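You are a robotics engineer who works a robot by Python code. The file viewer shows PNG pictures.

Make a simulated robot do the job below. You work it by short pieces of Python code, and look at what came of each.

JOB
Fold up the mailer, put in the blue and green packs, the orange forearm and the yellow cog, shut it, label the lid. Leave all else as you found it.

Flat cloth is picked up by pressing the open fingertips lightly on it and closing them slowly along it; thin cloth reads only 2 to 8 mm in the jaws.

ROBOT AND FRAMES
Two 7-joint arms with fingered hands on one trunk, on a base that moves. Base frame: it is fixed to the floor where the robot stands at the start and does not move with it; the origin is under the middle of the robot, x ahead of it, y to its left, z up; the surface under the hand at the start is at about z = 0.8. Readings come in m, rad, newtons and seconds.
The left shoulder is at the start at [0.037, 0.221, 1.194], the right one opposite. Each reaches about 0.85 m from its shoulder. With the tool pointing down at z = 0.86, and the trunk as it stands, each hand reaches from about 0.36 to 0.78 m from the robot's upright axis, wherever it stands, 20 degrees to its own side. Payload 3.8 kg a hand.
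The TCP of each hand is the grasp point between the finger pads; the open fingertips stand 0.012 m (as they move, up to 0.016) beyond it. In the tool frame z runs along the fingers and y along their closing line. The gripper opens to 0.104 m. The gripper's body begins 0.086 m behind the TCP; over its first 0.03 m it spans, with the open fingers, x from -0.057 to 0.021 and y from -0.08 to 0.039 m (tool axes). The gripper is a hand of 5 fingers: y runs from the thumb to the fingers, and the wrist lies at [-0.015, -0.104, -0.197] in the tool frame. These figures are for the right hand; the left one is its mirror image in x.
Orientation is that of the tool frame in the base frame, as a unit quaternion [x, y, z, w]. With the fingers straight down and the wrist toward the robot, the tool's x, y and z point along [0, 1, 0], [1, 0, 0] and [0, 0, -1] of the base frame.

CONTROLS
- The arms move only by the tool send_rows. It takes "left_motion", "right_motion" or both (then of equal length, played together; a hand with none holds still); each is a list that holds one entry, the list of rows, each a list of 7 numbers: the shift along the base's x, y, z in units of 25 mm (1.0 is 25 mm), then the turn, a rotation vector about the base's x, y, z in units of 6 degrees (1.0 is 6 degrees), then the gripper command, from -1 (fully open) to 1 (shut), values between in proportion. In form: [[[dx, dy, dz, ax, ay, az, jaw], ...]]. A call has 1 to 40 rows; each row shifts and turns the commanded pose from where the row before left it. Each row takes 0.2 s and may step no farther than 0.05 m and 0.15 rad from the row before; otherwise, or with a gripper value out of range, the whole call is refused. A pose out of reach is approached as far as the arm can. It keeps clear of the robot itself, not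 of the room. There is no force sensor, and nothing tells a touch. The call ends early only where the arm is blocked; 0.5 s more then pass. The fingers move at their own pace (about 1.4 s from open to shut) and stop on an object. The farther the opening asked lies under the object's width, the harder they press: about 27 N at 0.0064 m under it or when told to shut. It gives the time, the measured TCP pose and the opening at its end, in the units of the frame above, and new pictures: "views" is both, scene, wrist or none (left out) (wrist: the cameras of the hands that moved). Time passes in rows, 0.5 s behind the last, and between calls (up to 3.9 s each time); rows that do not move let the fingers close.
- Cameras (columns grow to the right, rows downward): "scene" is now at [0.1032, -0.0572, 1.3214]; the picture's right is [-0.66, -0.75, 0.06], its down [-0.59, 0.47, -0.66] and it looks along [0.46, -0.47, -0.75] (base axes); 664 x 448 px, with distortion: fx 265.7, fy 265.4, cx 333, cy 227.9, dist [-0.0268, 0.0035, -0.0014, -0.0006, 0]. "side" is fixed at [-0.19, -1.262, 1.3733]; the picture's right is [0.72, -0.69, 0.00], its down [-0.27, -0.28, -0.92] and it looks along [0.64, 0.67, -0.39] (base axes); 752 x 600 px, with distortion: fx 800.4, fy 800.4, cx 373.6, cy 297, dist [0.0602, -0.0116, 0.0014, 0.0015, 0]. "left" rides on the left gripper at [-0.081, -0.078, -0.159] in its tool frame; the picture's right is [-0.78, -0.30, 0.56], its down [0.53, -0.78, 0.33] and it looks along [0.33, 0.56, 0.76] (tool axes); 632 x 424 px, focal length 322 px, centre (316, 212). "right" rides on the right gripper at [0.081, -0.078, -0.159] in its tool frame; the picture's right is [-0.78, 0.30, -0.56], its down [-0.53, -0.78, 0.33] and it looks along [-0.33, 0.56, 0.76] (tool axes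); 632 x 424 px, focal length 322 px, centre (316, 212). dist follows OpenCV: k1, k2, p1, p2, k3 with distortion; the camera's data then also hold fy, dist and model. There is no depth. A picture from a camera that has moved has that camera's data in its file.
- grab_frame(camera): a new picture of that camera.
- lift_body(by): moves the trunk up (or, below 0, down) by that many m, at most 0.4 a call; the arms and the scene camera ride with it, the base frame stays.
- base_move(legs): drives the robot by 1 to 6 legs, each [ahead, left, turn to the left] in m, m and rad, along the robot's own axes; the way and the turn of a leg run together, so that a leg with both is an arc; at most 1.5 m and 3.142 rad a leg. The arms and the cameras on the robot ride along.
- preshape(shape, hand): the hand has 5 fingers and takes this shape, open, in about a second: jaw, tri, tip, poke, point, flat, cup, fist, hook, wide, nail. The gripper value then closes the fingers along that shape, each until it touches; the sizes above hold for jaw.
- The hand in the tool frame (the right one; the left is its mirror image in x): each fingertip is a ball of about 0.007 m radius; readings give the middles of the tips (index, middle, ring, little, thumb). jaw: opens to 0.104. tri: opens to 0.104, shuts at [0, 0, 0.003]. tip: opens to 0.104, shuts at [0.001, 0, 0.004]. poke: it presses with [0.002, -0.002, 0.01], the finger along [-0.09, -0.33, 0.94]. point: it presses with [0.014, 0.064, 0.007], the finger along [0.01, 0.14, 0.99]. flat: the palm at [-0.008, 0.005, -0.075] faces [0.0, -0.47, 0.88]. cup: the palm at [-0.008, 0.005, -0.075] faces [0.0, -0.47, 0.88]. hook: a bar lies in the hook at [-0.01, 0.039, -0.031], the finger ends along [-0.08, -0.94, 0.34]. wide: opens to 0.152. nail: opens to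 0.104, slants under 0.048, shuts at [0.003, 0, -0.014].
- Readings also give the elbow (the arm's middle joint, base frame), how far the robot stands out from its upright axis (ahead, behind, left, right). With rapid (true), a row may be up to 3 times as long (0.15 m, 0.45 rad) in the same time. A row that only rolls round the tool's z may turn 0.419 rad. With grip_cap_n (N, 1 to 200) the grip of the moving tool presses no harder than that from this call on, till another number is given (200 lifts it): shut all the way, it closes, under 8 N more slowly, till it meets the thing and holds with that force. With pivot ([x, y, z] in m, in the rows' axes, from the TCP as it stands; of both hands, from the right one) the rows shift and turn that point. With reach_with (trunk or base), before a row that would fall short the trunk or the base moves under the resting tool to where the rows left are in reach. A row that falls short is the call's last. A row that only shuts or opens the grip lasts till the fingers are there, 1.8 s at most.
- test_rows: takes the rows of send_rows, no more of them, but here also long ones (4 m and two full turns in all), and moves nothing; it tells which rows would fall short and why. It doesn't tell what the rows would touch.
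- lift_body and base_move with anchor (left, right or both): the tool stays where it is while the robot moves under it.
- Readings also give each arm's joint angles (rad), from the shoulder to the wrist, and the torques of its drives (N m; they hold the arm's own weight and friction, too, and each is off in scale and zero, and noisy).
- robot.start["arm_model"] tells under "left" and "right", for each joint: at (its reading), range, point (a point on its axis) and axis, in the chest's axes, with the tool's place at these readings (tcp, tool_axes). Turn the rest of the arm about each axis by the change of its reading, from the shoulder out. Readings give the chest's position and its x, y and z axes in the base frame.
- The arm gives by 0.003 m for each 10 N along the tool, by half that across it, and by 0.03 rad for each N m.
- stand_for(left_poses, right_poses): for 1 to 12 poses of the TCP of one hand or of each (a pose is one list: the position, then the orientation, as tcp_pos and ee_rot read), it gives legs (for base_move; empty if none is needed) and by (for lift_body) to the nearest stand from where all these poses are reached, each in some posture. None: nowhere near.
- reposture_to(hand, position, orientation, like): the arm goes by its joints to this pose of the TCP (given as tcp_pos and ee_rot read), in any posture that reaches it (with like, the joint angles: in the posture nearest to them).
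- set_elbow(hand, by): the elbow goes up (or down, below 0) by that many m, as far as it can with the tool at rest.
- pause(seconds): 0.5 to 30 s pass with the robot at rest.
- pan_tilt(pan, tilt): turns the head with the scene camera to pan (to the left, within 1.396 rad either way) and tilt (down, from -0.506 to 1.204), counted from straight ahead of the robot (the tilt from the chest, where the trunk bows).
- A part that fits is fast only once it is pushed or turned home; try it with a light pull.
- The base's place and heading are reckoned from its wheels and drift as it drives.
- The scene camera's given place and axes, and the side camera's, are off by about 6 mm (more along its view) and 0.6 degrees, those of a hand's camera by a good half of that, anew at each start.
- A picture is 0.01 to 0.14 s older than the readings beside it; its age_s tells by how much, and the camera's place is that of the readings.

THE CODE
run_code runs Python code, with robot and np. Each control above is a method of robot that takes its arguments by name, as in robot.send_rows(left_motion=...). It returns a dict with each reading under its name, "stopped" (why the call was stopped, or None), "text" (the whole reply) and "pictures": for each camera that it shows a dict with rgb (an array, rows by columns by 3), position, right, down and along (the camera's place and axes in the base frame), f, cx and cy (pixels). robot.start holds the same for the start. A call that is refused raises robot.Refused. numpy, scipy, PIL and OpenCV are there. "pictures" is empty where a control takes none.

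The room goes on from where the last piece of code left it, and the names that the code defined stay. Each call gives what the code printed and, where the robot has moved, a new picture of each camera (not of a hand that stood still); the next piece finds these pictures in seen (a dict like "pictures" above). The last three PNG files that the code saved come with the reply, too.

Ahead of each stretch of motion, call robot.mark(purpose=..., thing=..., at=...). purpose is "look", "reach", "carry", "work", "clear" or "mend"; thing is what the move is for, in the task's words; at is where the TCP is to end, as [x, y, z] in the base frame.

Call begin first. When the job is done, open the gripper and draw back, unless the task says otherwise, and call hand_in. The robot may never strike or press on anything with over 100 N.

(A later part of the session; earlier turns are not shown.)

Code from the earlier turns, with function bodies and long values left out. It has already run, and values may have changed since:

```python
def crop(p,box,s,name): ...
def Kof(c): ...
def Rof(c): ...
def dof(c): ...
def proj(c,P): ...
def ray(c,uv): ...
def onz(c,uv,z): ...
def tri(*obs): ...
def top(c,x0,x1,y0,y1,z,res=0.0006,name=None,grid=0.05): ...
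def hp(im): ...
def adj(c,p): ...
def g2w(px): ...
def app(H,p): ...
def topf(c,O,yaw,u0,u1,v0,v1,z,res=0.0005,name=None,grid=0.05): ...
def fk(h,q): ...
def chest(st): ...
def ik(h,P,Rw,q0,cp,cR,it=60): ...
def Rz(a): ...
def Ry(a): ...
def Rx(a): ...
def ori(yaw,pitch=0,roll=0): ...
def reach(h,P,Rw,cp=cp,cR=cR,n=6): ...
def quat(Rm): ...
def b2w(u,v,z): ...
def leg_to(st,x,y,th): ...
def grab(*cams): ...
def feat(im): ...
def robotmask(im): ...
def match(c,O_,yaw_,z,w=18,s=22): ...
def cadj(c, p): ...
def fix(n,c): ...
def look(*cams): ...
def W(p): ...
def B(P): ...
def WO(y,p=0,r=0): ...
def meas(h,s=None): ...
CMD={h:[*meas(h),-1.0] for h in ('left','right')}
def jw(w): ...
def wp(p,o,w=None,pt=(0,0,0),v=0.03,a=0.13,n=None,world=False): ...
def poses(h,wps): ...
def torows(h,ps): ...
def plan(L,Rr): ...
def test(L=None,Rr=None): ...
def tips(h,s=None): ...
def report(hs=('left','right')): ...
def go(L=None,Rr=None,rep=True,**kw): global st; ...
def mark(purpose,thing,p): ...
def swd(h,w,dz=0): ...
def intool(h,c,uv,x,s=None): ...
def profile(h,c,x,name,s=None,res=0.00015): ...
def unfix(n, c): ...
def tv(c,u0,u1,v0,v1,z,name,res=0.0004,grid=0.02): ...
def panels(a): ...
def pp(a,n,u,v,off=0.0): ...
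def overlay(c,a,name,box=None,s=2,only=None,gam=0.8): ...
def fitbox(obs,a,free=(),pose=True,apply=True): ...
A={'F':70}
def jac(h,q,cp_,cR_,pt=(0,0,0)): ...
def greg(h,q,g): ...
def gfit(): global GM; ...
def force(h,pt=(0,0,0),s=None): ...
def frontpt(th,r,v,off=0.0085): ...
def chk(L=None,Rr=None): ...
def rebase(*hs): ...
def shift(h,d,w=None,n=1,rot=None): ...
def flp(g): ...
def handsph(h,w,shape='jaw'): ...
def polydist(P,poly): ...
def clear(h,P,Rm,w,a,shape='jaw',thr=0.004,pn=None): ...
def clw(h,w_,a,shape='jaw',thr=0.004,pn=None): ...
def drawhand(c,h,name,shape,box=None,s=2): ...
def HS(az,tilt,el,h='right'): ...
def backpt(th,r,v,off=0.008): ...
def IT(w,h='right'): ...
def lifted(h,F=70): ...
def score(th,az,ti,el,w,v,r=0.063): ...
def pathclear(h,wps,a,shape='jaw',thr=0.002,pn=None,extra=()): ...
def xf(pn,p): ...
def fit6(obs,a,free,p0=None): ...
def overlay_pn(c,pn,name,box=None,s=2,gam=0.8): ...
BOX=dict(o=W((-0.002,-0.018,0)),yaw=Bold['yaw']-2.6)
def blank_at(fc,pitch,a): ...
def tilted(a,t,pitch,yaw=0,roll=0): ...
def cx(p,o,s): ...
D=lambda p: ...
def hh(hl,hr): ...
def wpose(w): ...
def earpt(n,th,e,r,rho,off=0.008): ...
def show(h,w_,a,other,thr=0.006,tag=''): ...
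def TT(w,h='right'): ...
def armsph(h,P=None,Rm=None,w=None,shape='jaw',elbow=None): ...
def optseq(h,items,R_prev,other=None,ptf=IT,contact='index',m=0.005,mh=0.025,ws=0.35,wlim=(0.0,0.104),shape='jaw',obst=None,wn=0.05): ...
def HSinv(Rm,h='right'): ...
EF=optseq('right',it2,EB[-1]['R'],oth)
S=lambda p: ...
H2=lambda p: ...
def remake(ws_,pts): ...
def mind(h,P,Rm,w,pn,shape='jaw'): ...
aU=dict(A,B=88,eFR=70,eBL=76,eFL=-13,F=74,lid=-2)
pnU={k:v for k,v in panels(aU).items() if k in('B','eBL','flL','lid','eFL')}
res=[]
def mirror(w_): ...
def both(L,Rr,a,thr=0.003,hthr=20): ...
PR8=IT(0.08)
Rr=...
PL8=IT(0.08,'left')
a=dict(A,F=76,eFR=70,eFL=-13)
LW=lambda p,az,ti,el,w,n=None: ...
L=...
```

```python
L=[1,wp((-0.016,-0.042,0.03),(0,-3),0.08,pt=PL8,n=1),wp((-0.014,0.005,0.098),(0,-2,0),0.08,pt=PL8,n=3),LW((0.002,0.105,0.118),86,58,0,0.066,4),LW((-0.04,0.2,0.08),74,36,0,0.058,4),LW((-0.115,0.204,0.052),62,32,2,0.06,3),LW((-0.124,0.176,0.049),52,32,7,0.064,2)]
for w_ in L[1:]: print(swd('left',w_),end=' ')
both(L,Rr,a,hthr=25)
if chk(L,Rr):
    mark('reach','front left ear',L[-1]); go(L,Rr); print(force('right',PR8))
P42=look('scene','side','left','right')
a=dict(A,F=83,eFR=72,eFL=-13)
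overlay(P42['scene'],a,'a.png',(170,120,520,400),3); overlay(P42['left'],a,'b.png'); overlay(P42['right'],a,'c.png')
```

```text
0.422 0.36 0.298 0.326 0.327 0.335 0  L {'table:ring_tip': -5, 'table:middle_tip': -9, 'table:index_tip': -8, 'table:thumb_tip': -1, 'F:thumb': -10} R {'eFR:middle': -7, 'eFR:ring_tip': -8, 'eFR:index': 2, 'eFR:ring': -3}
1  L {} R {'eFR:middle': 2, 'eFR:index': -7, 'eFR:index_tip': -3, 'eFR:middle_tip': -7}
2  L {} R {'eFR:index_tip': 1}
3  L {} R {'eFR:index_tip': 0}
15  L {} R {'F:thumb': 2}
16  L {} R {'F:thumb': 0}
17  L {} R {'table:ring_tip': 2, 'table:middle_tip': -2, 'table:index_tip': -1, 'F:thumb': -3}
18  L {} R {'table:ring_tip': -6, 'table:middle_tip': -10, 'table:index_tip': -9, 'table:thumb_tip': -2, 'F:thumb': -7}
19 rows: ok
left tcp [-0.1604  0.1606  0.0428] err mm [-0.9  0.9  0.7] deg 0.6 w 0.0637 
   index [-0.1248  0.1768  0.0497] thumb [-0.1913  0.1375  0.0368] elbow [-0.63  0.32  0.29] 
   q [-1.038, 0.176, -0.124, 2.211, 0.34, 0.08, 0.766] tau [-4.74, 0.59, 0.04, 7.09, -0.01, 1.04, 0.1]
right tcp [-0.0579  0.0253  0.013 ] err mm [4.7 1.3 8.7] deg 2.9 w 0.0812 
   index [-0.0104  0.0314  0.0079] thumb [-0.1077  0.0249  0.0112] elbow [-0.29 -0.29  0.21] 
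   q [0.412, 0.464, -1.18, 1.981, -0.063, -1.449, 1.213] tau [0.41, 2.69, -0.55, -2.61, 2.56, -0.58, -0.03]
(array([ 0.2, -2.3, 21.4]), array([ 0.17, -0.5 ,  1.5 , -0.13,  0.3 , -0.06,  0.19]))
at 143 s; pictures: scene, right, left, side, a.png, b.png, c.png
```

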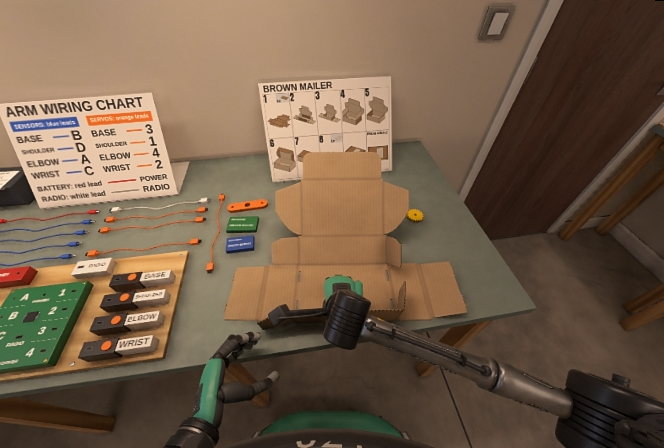

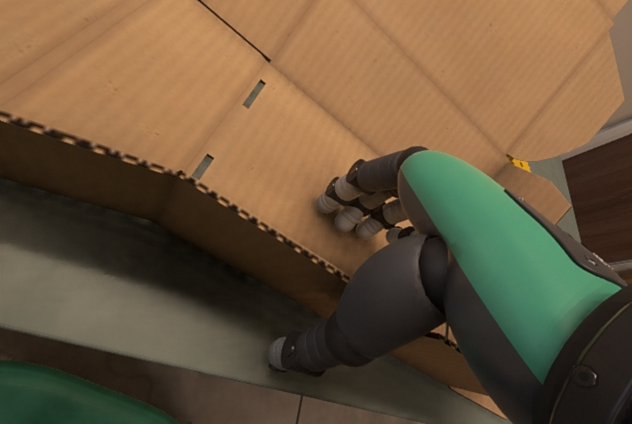

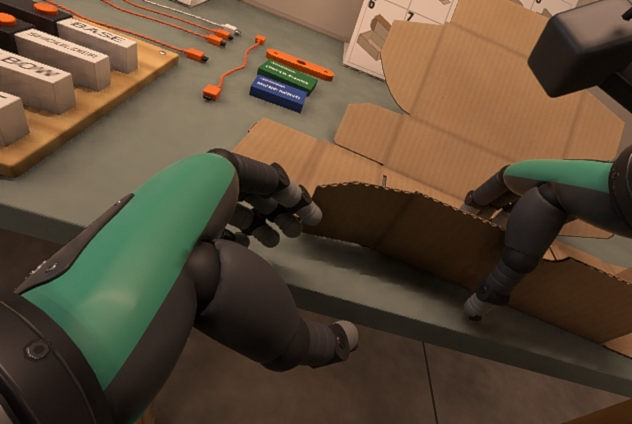

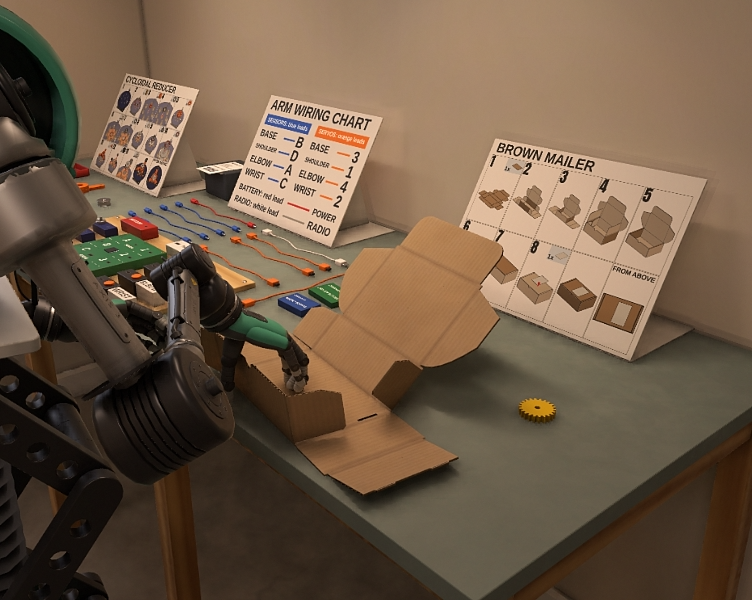

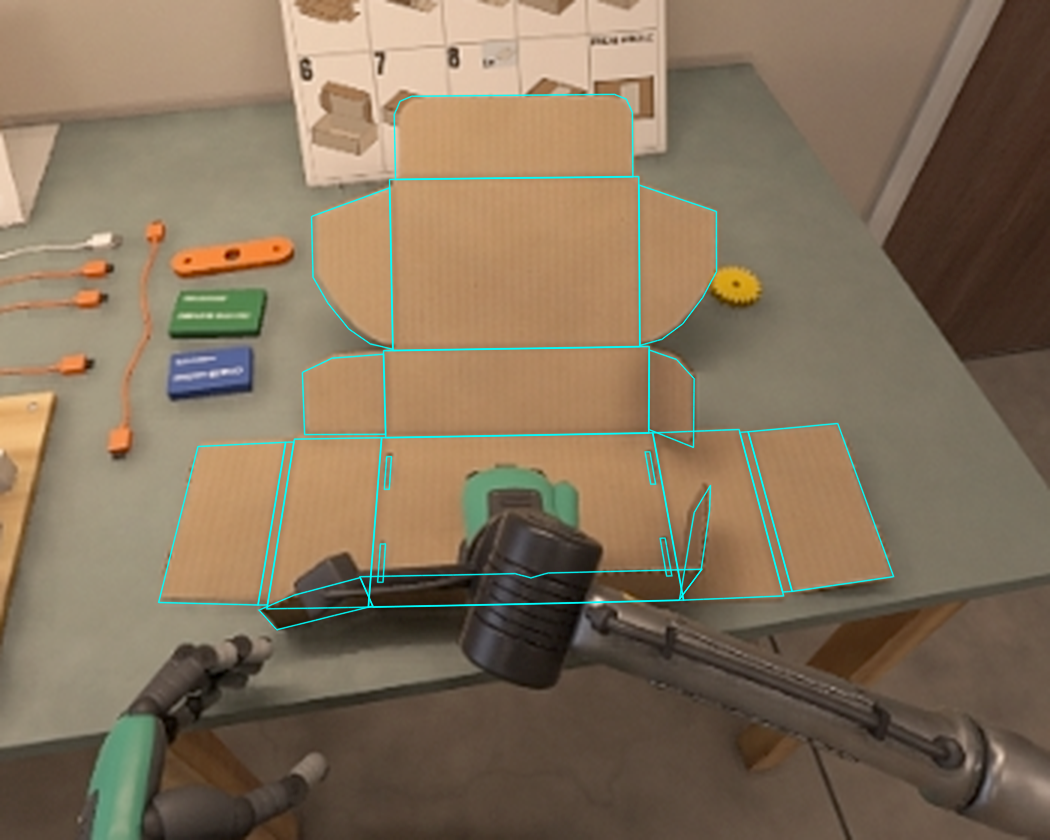

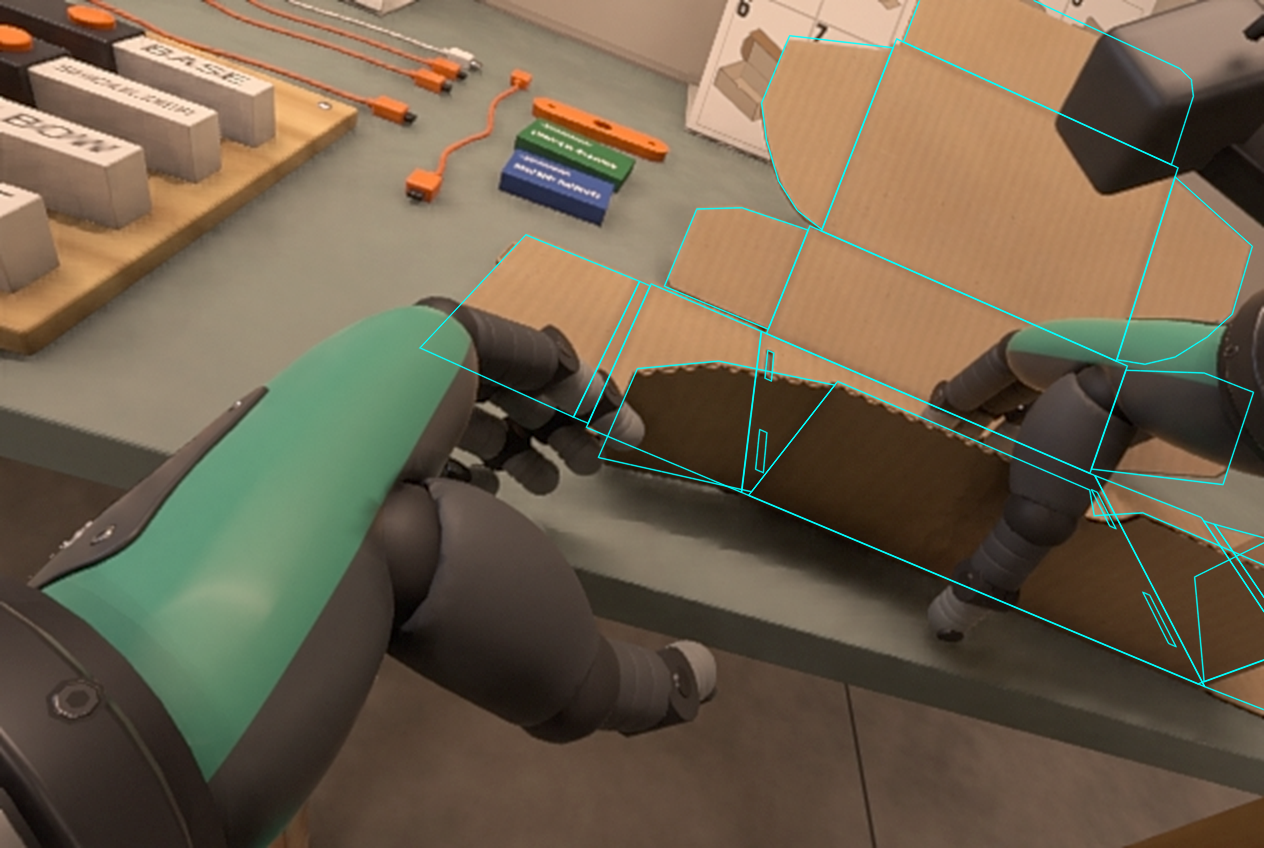

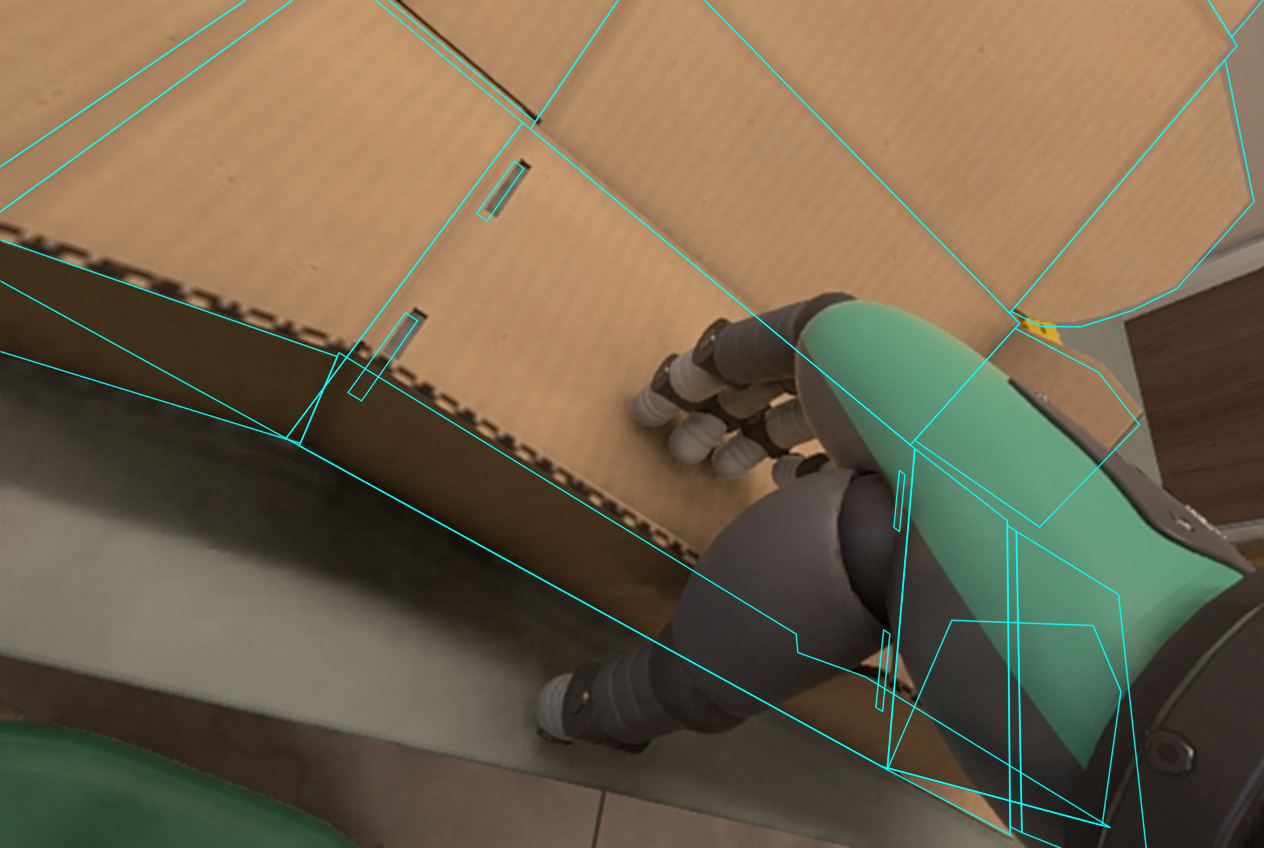

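```python
A.update(F=83,eFR=72,eFL=-13)
LF=[mirror(w_) for w_ in EF[5:]]
remake(LF,[earpt('eFL',th,e,r,rho) for th,e,r,rho in [(83,-13,0.05,0.052),(86,20,0.05,0.052),(86,55,0.05,0.052),(84,90,0.05,0.052),(83,120,0.05,0.052),(82,148,0.05,0.052)]])
Rp=(*meas('right'),0.081)
print([hh(wpose(w_),Rp) for w_ in LF])
if chk(LF):
    mark('work','front left ear',LF[-1]); go(LF)
P43=look('scene','side','left','right')
a=dict(A,eFL=143,F=81)
overlay(P43['scene'],a,'a.png',(170,120,520,400),3); overlay(P43['left'],a,'b.png'); overlay(P43['right'],a,'c.png')
```

```text
[(90, 'thumb_tip', 'thumb'), (80, 'cam', 'cam'), (60, 'cam', 'cam'), (41, 'cam', 'cam'), (31, 'cam', 'cam'), (34, 'thumb_tip', 'thumb')]
9 rows: ok
left tcp [-0.0819  0.0784  0.0438] err mm [2.2 1.1 0.5] deg 0.4 w 0.0639 
   index [-0.0438  0.0743  0.0563] thumb [-0.1185  0.0741  0.0312] elbow [-0.49  0.4   0.22] 
   q [-0.492, 0.531, -0.389, 2.084, 0.405, -0.161, 0.695] tau [0.7, 2.91, 1.89, 7.21, 0.12, 1.22, 0.16]
at 146 s; pictures: scene, right, left, side, a.png, b.png, c.png
```

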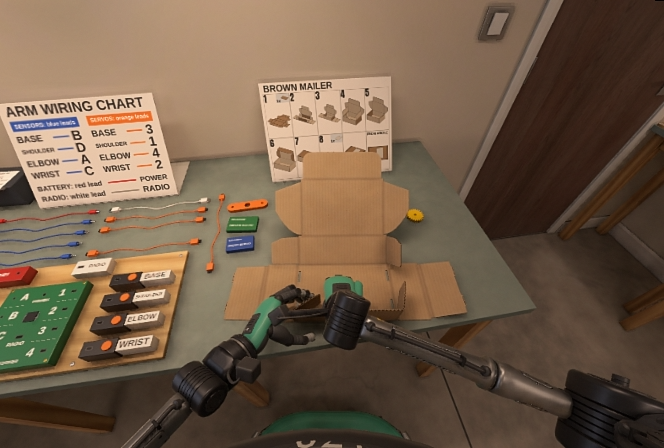

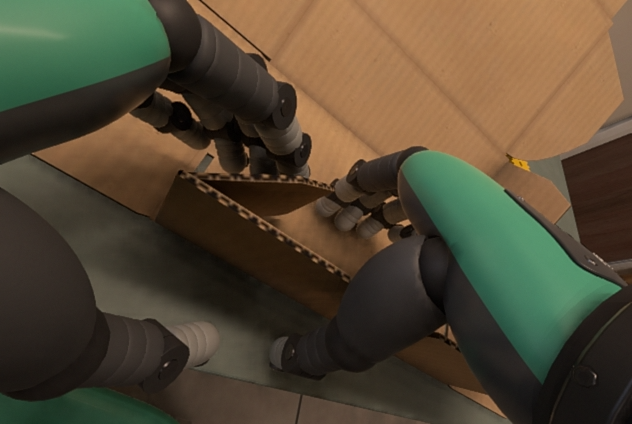

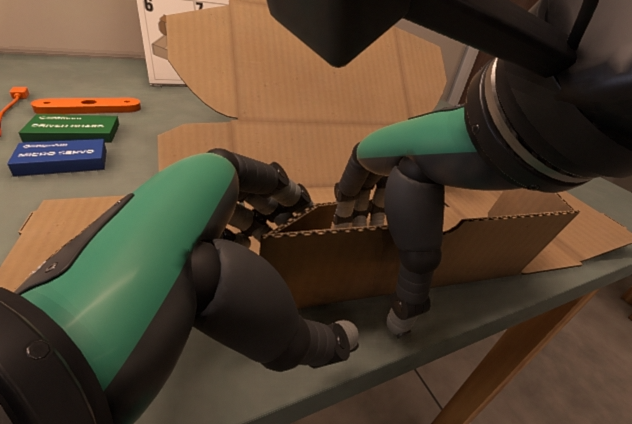

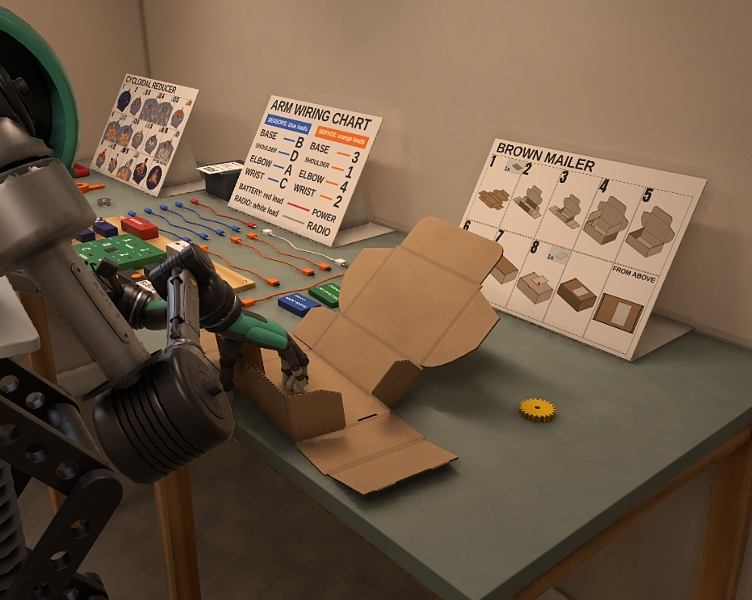

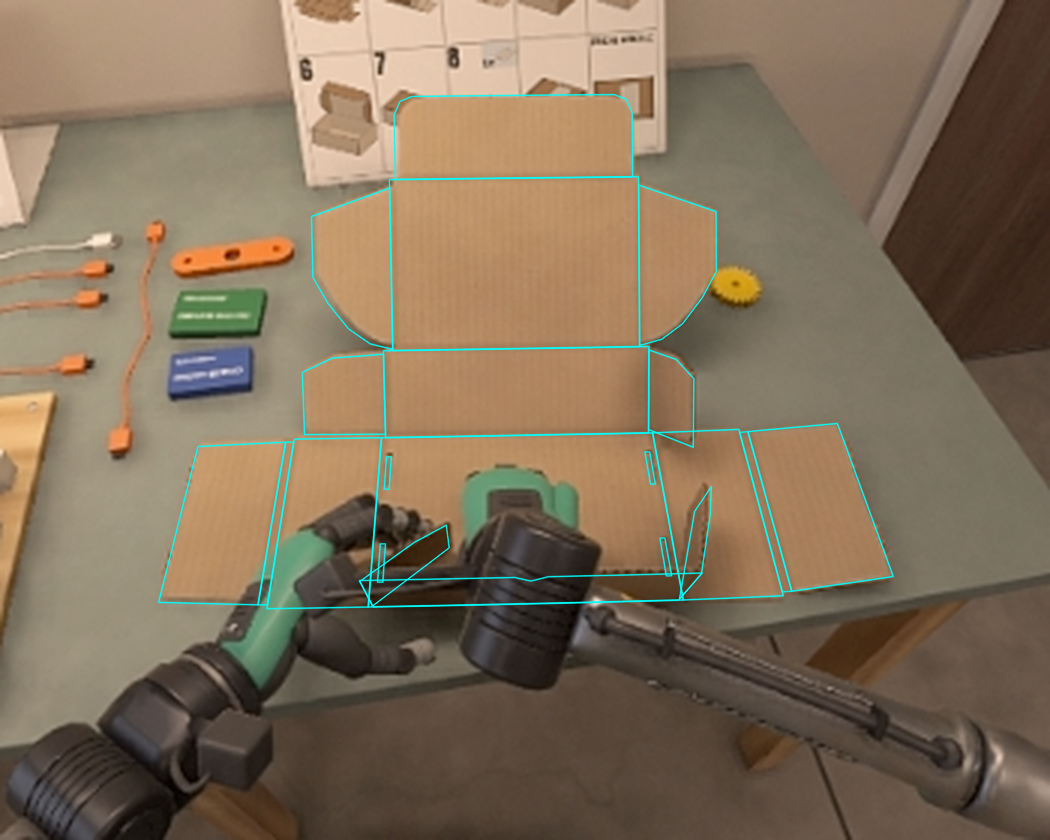

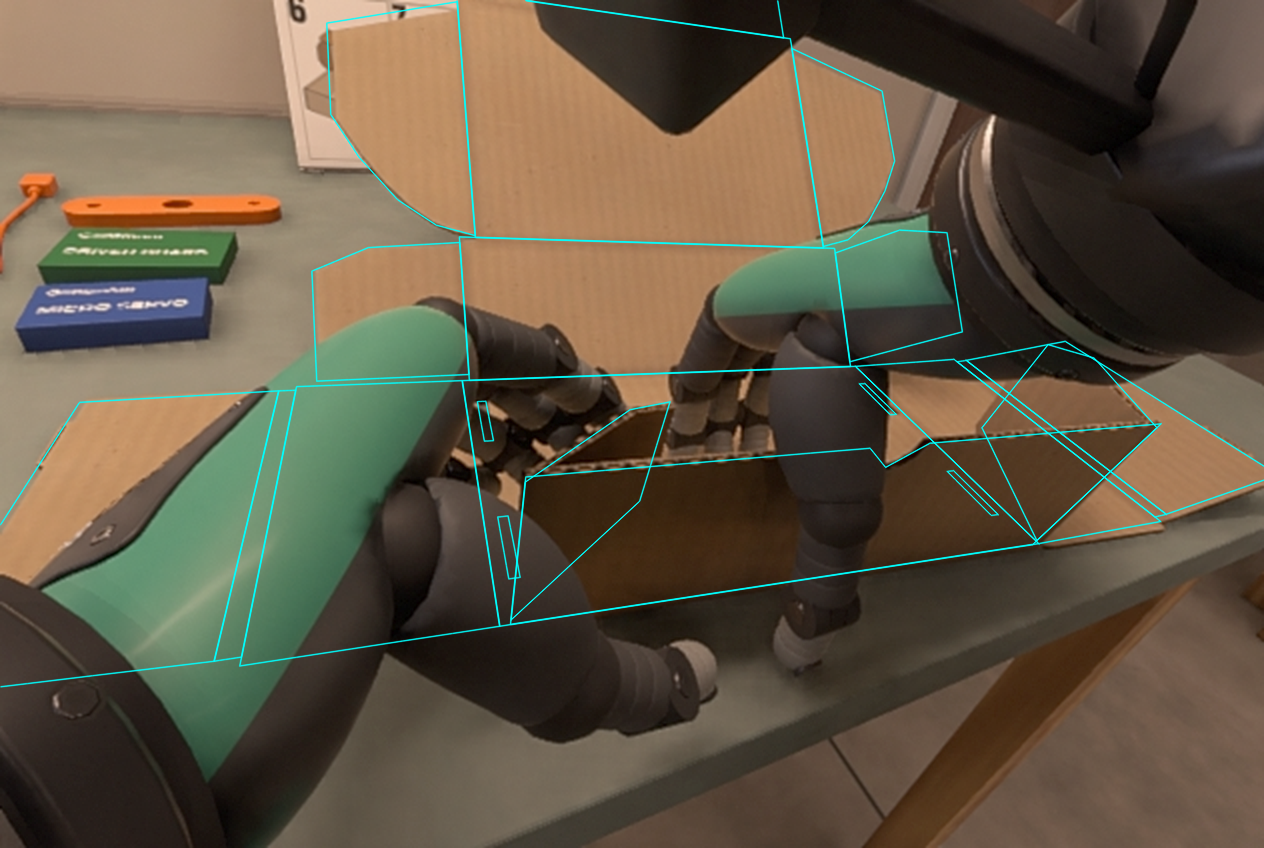

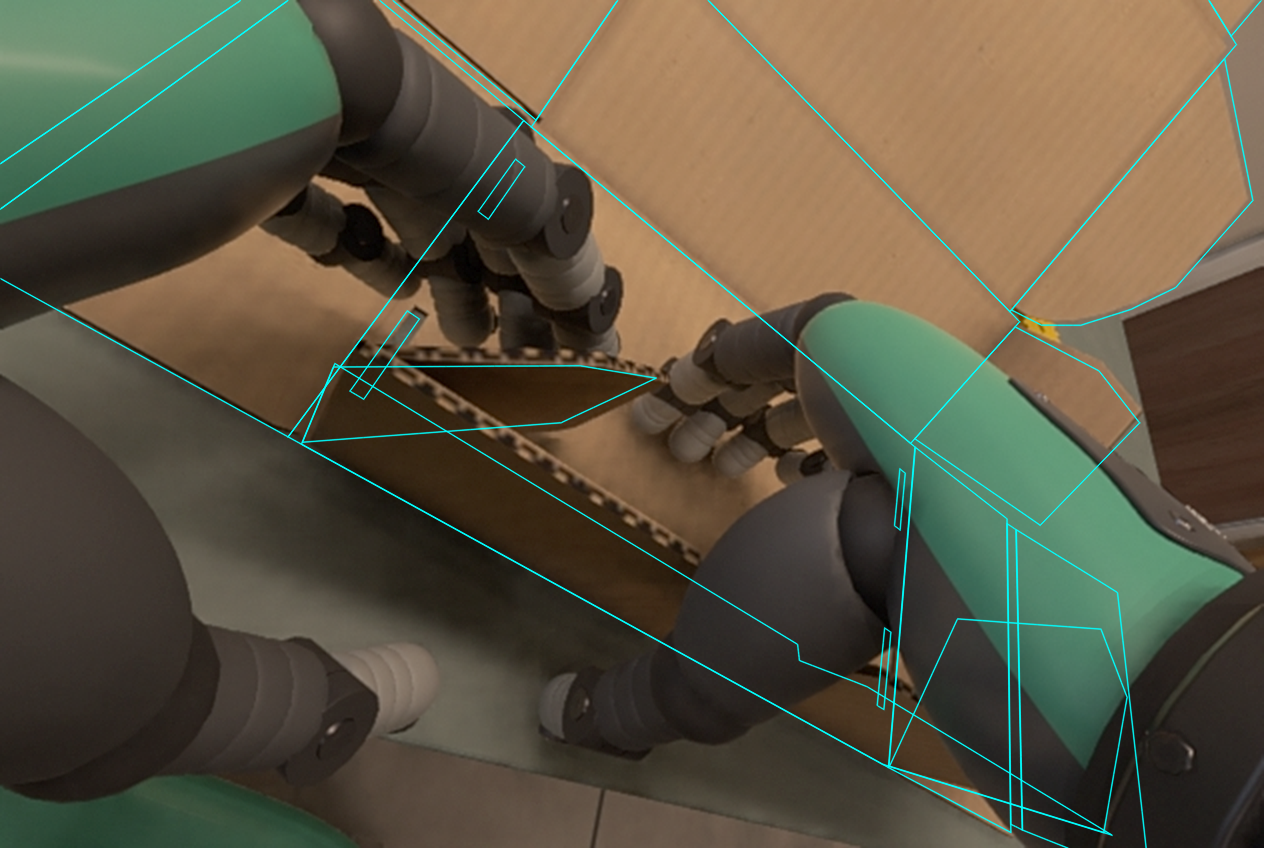

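```python
lc,sc=P43['left'],P43['scene']
for n_,pts,z in (('blue',[(34,283),(207,279),(213,311),(17,323)],0.02),('green',[(64,230),(237,230),(222,256),(39,264)],0.016)):
    print(n_,[B(onz(lc,H2(p),0.8014+z)).round(3) for p in pts])
def boxsph(c,hu,hv,top,step=0.012):
    return [((c[0]+u,c[1]+v,top-0.008),0.009) for u in np.arange(-hu,hu+1e-6,step) for v in np.arange(-hv,hv+1e-6,step)]
ob=boxsph(B((0.62,-0.22,0.8))[:2],0.024,0.036,0.02)+boxsph(B((0.69,-0.245,0.8))[:2],0.024,0.042,0.018)+boxsph(B((0.77,-0.25,0.8))[:2],0.018,0.06,0.014)
print(B((0.62,-0.22,0.8)),B((0.69,-0.245,0.8)))
OB=(np.array([W(p) for p,r in ob]),np.array([r for p,r in ob]))
othR=armsph('right')
bs=dict(A,eFL=72)
it3=[dict(p=(0.02,0.2,0.062),a=bs,R=HS(85,35,10,'left'),w=0.06),dict(p=(0.098,0.2,0.046),a=bs,R=HS(100,30,12,'left'),w=0.06),dict(p=(0.124,0.185,0.036),a=bs,R=HS(110,25,12,'left'),w=0.06)]
for th,e,r,rho,az,ti,el,w in [(46,0,0.053,0.052,112,25,12,0.06),(50,30,0.05,0.052,105,25,10,0.06),(54,60,0.048,0.052,100,22,0,0.065),(57,90,0.046,0.052,98,20,-10,0.07)]:
    it3.append(dict(p=earpt('eBL',th,e,r,rho,0.0085),a=dict(bs,B=th,eBL=e),R=HS(az,ti,el,'left'),w=w,cp=('eBL',)))
LB=optseq('left',it3,HS(72,36,14,'left'),othR,ptf=TT,contact='thumb',obst=OB)
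for w_,it in zip(LB,it3): show('left',w_,it['a'],Rp,tag=(HSinv(w_['R'],'left'),round(wpose(w_)[2],3)))
for th,e,az,ti,el in [(64,120,97,18,-12),(76,150,95,17,0),(88,172,93,15,12)]:
    Rm=HS(az,ti,el,'left'); p=earpt('eBL',th,e,0.046,0.05,0.0085)
    n_=np.array([np.sin(np.radians(th)),0,-np.cos(np.radians(th))])
    for w in np.arange(0,0.104,0.001):
        ip=B(W(p)+Rm@(np.array(IT(w,'left'))-TT(w)))
        if (ip-[0.074,0,0.001])@n_>=0.008: break
    w_=wp(p,Rm,w,pt=TT(w)); show('left',w_,dict(bs,B=th,eBL=e),Rp,tag=(th,e,round(w,3),ip.round(3)))
```

```text
blue [array([0.142, 0.306, 0.02 ]), array([0.148, 0.237, 0.02 ]), array([0.113, 0.228, 0.02 ]), array([0.102, 0.299, 0.02 ])]
green [array([0.22 , 0.32 , 0.016]), array([0.228, 0.237, 0.016]), array([0.188, 0.238, 0.016]), array([0.173, 0.316, 0.016])]
[ 0.1361  0.2771 -0.0014] [ 0.2094  0.2652 -0.0014]
(array([83., 36., 13.]), 0.067) [0.02  0.2   0.062] 0.457 (156, 'thumb_tip', 'index') {}
(array([92., 38., 12.]), 0.078) [0.098 0.2   0.046] 0.546 (184, 'thumb_tip', 'index') {}
(array([102.,  42.,   2.]), 0.103) [0.124 0.185 0.036] 0.59 (188, 'thumb_tip', 'index') {'eBL:thumb_tip': 1}
(array([110.,  47.,  -1.]), 0.104) [0.117 0.165 0.033] 0.59 (169, 'thumb_tip', 'index') {'eBL:thumb': -2, 'eBL:thumb_tip': -2}
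(array([105.,  35.,   1.]), 0.082) [0.092 0.162 0.051] 0.567 (150, 'thumb_tip', 'index') {'eBL:thumb': 3, 'eBL:thumb_tip': 1}
(array([102.,  26.,  -2.]), 0.072) [0.069 0.146 0.064] 0.544 (124, 'thumb_tip', 'index') {'eBL:thumb_tip': 0}
(array([100.,  21.,  -6.]), 0.071) [0.055 0.121 0.068] 0.529 (96, 'thumb_tip', 'index') {'eBL:thumb_tip': 0, 'flL:index': 5}
(64, 120, np.float64(0.045), array([0.111, 0.089, 0.057])) [0.051 0.095 0.063] 0.509 (73, 'thumb_tip', 'index') {'B:index': 4, 'B:index_tip': 1, 'B:middle_tip': 5, 'lid:index': 4, 'lid:index_tip': 4, 'eBL:index': 6, 'eBL:thumb_tip': 0, 'flL:index': 4}
(76, 150, np.float64(0.029), array([0.097, 0.067, 0.059])) [0.054 0.074 0.053] 0.52 (59, 'thumb_tip', 'index') {'B:index': 4, 'B:index_tip': 1, 'B:middle_tip': 5, 'eBL:thumb_tip': 0, 'flL:palm0': 1, 'flL:index': 5}
(88, 172, np.float64(0.011), array([0.084, 0.059, 0.058])) [0.06  0.065 0.048] 0.538 (60, 'thumb_tip', 'index') {'B:index': 5, 'B:index_tip': 0, 'B:middle_tip': 4, 'eBL:thumb': 5, 'eBL:thumb_tip': 0}
at 146 s; pictures: none, as the robot has not moved
```

```python
ob=boxsph((0.127,0.268),0.024,0.036,0.02)+boxsph((0.203,0.275),0.024,0.042,0.018)+boxsph(B((0.77,-0.25,0.8))[:2],0.018,0.06,0.014)
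OB=(np.array([W(p) for p,r in ob]),np.array([r for p,r in ob]))
def obd(h,w_,O=None):
    O=O or OB; P,Rm,w=wpose(w_); C,r,nm=handsph(h,w); d=np.linalg.norm((P+C@Rm.T)[:,None]-O[0][None],axis=2)-r[:,None]-O[1][None]; return round(d.min()*1000),str(nm[d.min(1).argmin()])
for az,ti,el,w in [(100,30,10,0.06),(105,28,10,0.05),(105,32,5,0.07),(100,35,0,0.08),(108,25,15,0.04),(100,25,15,0.04)]:
    w_=wp(earpt('eBL',46,-2,0.052,0.062,0.0085),HS(az,ti,el,'left'),w,pt=TT(w)); show('left',w_,bs,Rp,tag=(az,ti,el,w,obd('left',w_)))
```

```text
(100, 30, 10, 0.06, (10, 'little')) [0.118 0.175 0.031] 0.599 (176, 'thumb_tip', 'index') {'table:little_tip': 6, 'eBL:thumb': -3, 'eBL:thumb_tip': -4}
(105, 28, 10, 0.05, (9, 'little')) [0.118 0.175 0.031] 0.614 (176, 'thumb_tip', 'index') {'table:little_tip': 3, 'eBL:thumb': -2, 'eBL:thumb_tip': -3}
(105, 32, 5, 0.07, (10, 'little')) [0.118 0.175 0.031] 0.606 (176, 'thumb_tip', 'index') {'table:little_tip': 2, 'eBL:thumb': -2, 'eBL:thumb_tip': -3}
(100, 35, 0, 0.08, (1, 'little')) [0.118 0.175 0.031] 0.585 (176, 'thumb_tip', 'index') {'table:ring_tip': 2, 'table:little': 5, 'table:little_tip': -3, 'eBL:thumb': -3, 'eBL:thumb_tip': -4}
(108, 25, 15, 0.04, (9, 'palm2')) [0.118 0.175 0.031] 0.633 (176, 'thumb_tip', 'index') {'table:little_tip': 5, 'eBL:thumb': -2, 'eBL:thumb_tip': -3}
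(100, 25, 15, 0.04, (8, 'little')) [0.118 0.175 0.031] 0.61 (176, 'thumb_tip', 'index') {'table:little_tip': 5, 'eBL:thumb': -2, 'eBL:thumb_tip': -4}
at 146 s; pictures: none, as the robot has not moved
```

```python
LT=lambda p,az,ti,el,w,n=None: wp(p,HS(az,ti,el,'left'),w,pt=TT(w),n=n)
L1=[LW(earpt('eFL',82,110,0.051,0.053),71,38,18,0.062,1),LW(earpt('eFL',82,68,0.052,0.055),72,37,16,0.062,2),LT((-0.06,0.175,0.05),78,36,15,0.062,2),LT((0.03,0.2,0.054),86,36,14,0.062,4),LT((0.098,0.203,0.046),94,36,13,0.062,3),LT((0.123,0.196,0.037),99,34,12,0.064,2)]
L2=[LT(earpt('eBL',46,-4,0.054,0.06,0.010),100,33,11,0.065,1),LT(earpt('eBL',50,30,0.051,0.055,0.0085),103,32,3,0.07,2),LT(earpt('eBL',54,60,0.048,0.052,0.0085),102,26,-2,0.07,2),LT(earpt('eBL',57,90,0.046,0.051,0.0085),100,21,-8,0.064,2)]
L3=[LT(earpt('eBL',64,120,0.045,0.05,0.0085),97,17,-13,0.045,2),LT(earpt('eBL',76,150,0.045,0.05,0.0085),95,15,-2,0.029,2),LT(earpt('eBL',87,172,0.045,0.05,0.0085),93,14,10,0.011,2)]
for i,(P,Rm,j) in enumerate(poses('left',L1+L2+L3)):
    w_=dict(P=P,R=Rm,j=j,pt=np.zeros(3)); print(i,swd('left',w_),obd('left',w_),{k[0]+':'+k[1]:v for k,v in clw('left',w_,bs,thr=0.005).items() if i<16 or k[0]=='table'})
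chk(L1+L2+L3)
```

```text
0 0.366 (136, 'little') {'eFL:index': -2, 'eFL:ring_tip': -6, 'eFL:middle_tip': 3, 'eFL:ring': 0, 'eFL:middle': -7}
1 0.365 (132, 'little') {'eFL:index': -4, 'eFL:index_tip': -7, 'eFL:middle_tip': -5}
2 0.365 (129, 'little') {'eFL:index_tip': 5}
3 0.379 (101, 'little_tip') {}
4 0.397 (75, 'little_tip') {}
5 0.415 (52, 'little_tip') {}
6 0.435 (32, 'little_tip') {}
7 0.455 (18, 'little_tip') {}
8 0.477 (16, 'little_tip') {}
9 0.502 (13, 'little_tip') {}
10 0.527 (12, 'little_tip') {}
11 0.554 (11, 'little_tip') {}
12 0.574 (9, 'little_tip') {}
13 0.595 (9, 'little_tip') {}
14 0.598 (16, 'little') {'eBL:thumb': -1, 'eBL:thumb_tip': 0}
15 0.58 (23, 'little') {'eBL:thumb': 3, 'eBL:thumb_tip': -1}
16 0.563 (29, 'little') {}
17 0.553 (30, 'little') {}
18 0.543 (30, 'little') {}
19 0.534 (25, 'palm2') {}
20 0.526 (22, 'palm2') {}
21 0.518 (20, 'palm2') {}
22 0.511 (23, 'palm2') {}
23 0.516 (28, 'palm2') {}
24 0.523 (34, 'palm2') {}
25 0.53 (36, 'palm2') {}
26 0.539 (37, 'palm2') {}
27 rows: ok
at 146 s; pictures: scene, side
```

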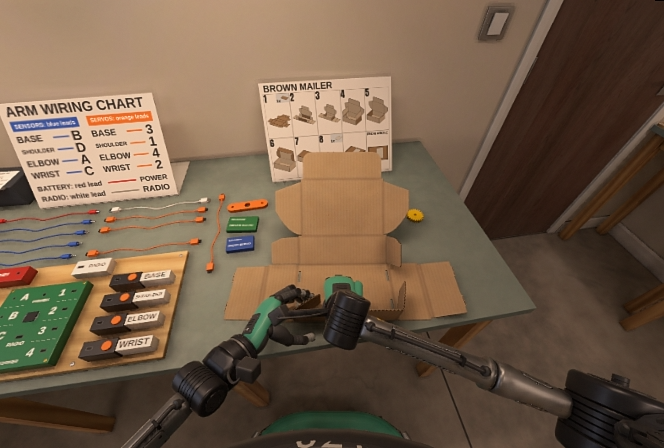

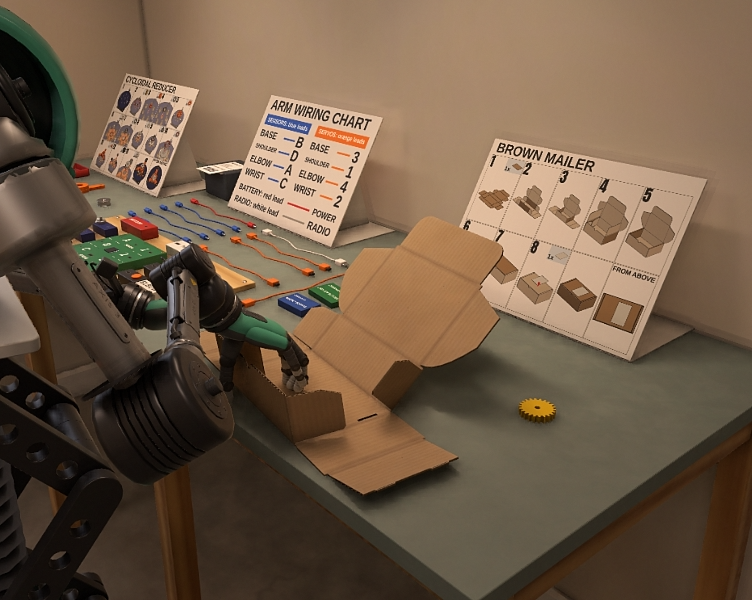

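```python
L1[4]=LT((0.098,0.2,0.049),94,36,13,0.062,3); L1[5]=LT((0.123,0.193,0.039),99,34,12,0.064,2)
mark('reach','back left ear',L2[0]); go(L1+L2[:1])
P44=look('scene','side','left','right')
A.update(eFL=72)
overlay(P44['scene'],A,'a.png',(170,120,520,400),3); overlay(P44['left'],A,'b.png'); overlay(P44['right'],A,'c.png')
```

```text
left tcp [0.162  0.1625 0.0389] err mm [ 1.5 -0.9  0.9] deg 0.4 w 0.0636 
   index [0.1964 0.1452 0.0477] thumb [0.1239 0.1714 0.0308] elbow [-0.16  0.39  0.32] 
   q [1.077, 0.592, -1.763, 0.77, 0.195, 0.784, 2.042] tau [15.98, 2.69, 5.66, 0.11, 0.57, 0.64, 0.14]
at 150 s; pictures: scene, left, side, a.png, b.png, c.png
```

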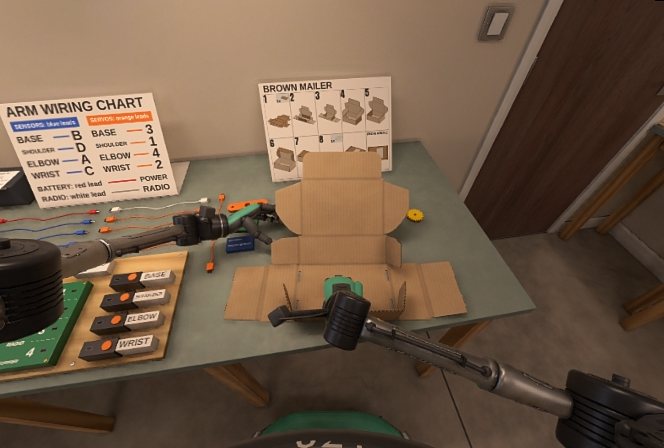

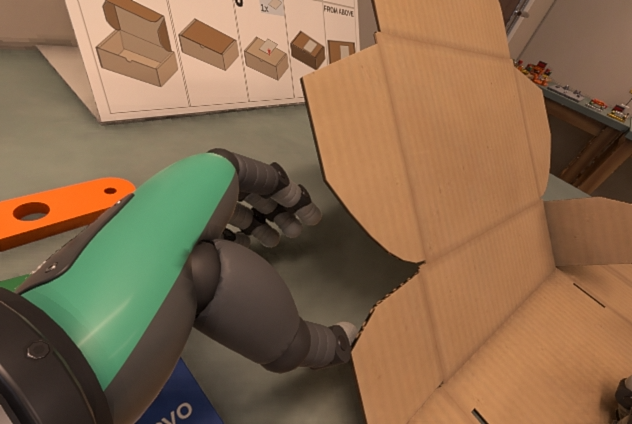

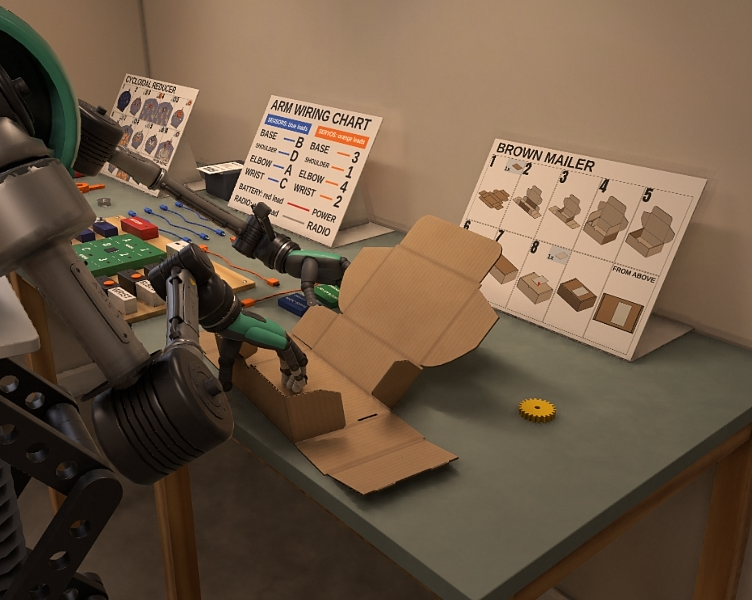

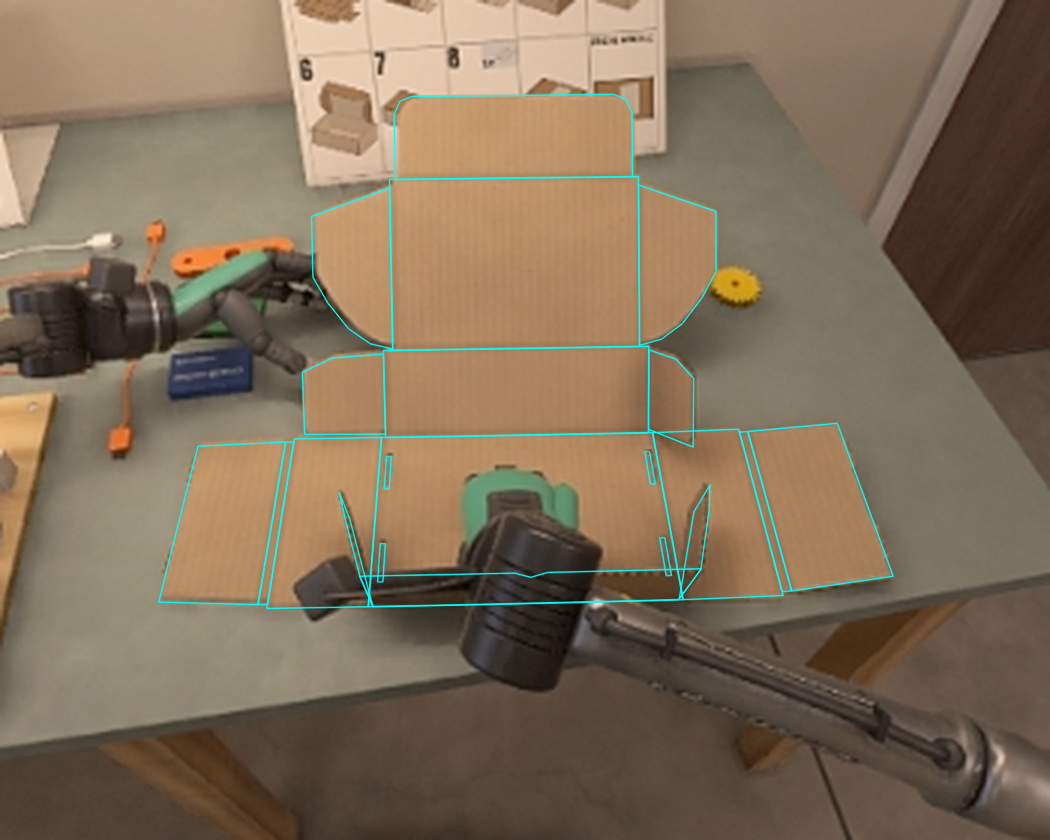

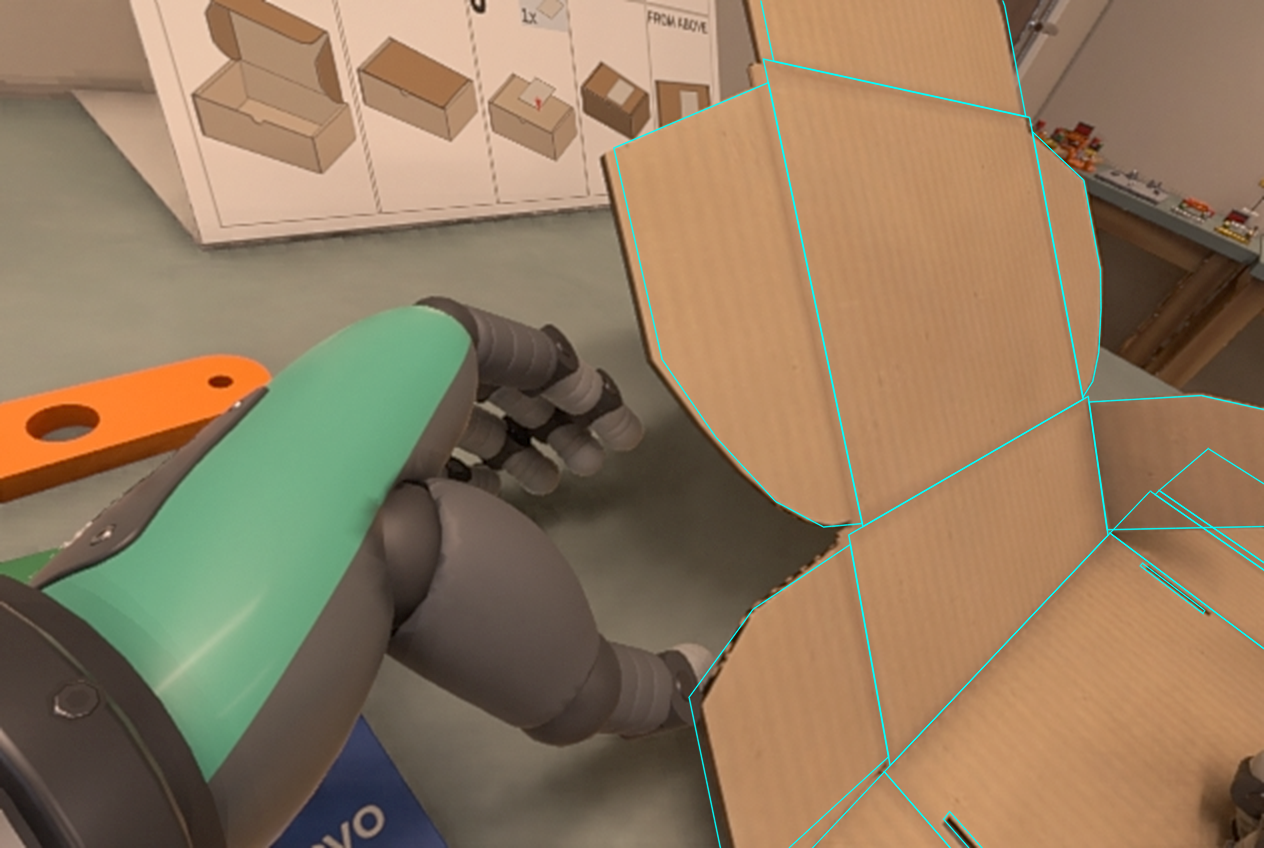

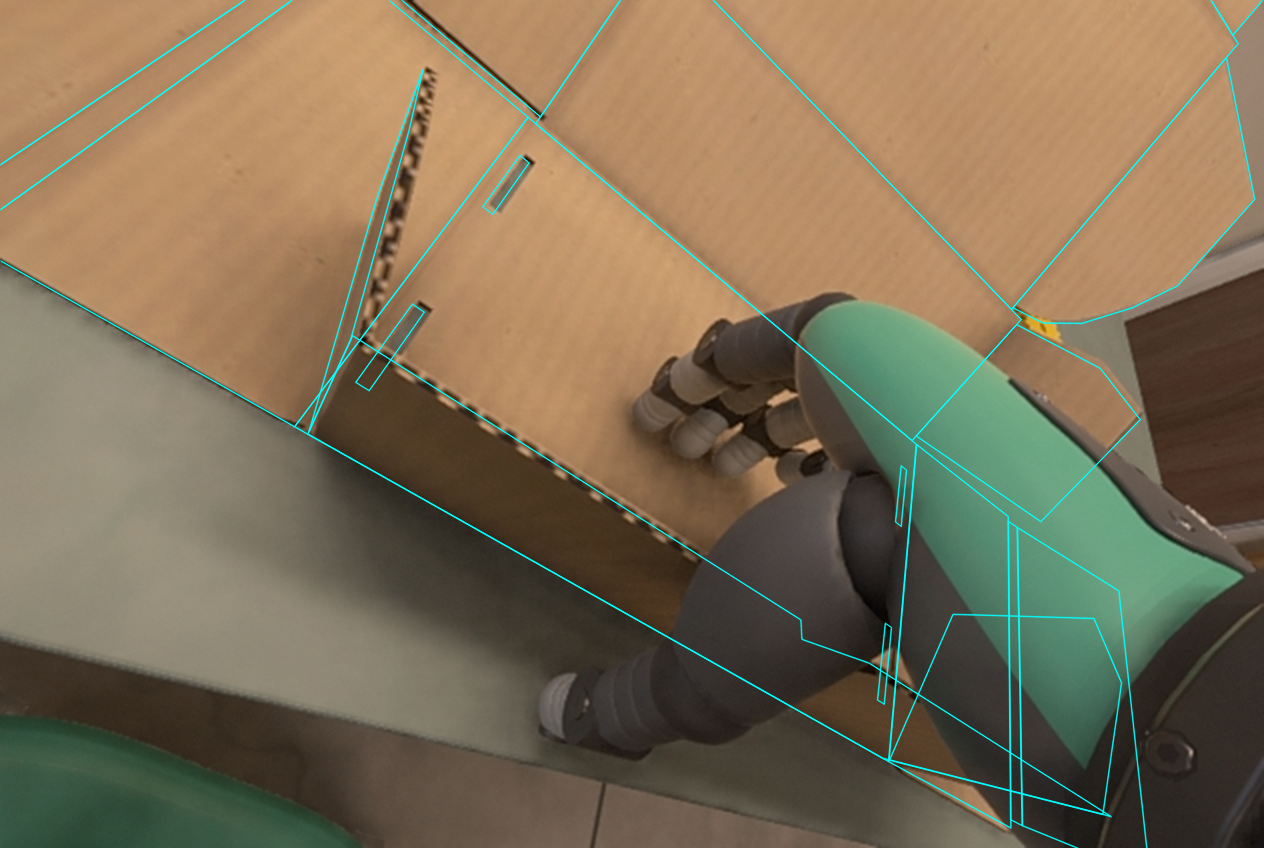

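```python
mark('work','back left ear',L2[-1]); go(L2[1:])
P45=look('scene','side','left','right')
a=dict(A,B=50,eBL=90)
overlay(P45['side'],a,'a.png',(200,150,752,550),2); overlay(P45['left'],a,'b.png'); overlay(P45['right'],a,'c.png')
```

```text
left tcp [0.0953 0.1192 0.0634] err mm [-0.8  0.1  0.2] deg 0.8 w 0.0641 
   index [0.1323 0.1086 0.0628] thumb [0.0539 0.1217 0.0677] elbow [-0.19  0.45  0.34] 
   q [1.086, 0.826, -1.782, 1.325, 0.304, 0.456, 2.253] tau [13.6, 3.22, 7.39, 1.89, 0.3, 0.91, 0.13]
at 152 s; pictures: scene, left, side, a.png, b.png, c.png
```

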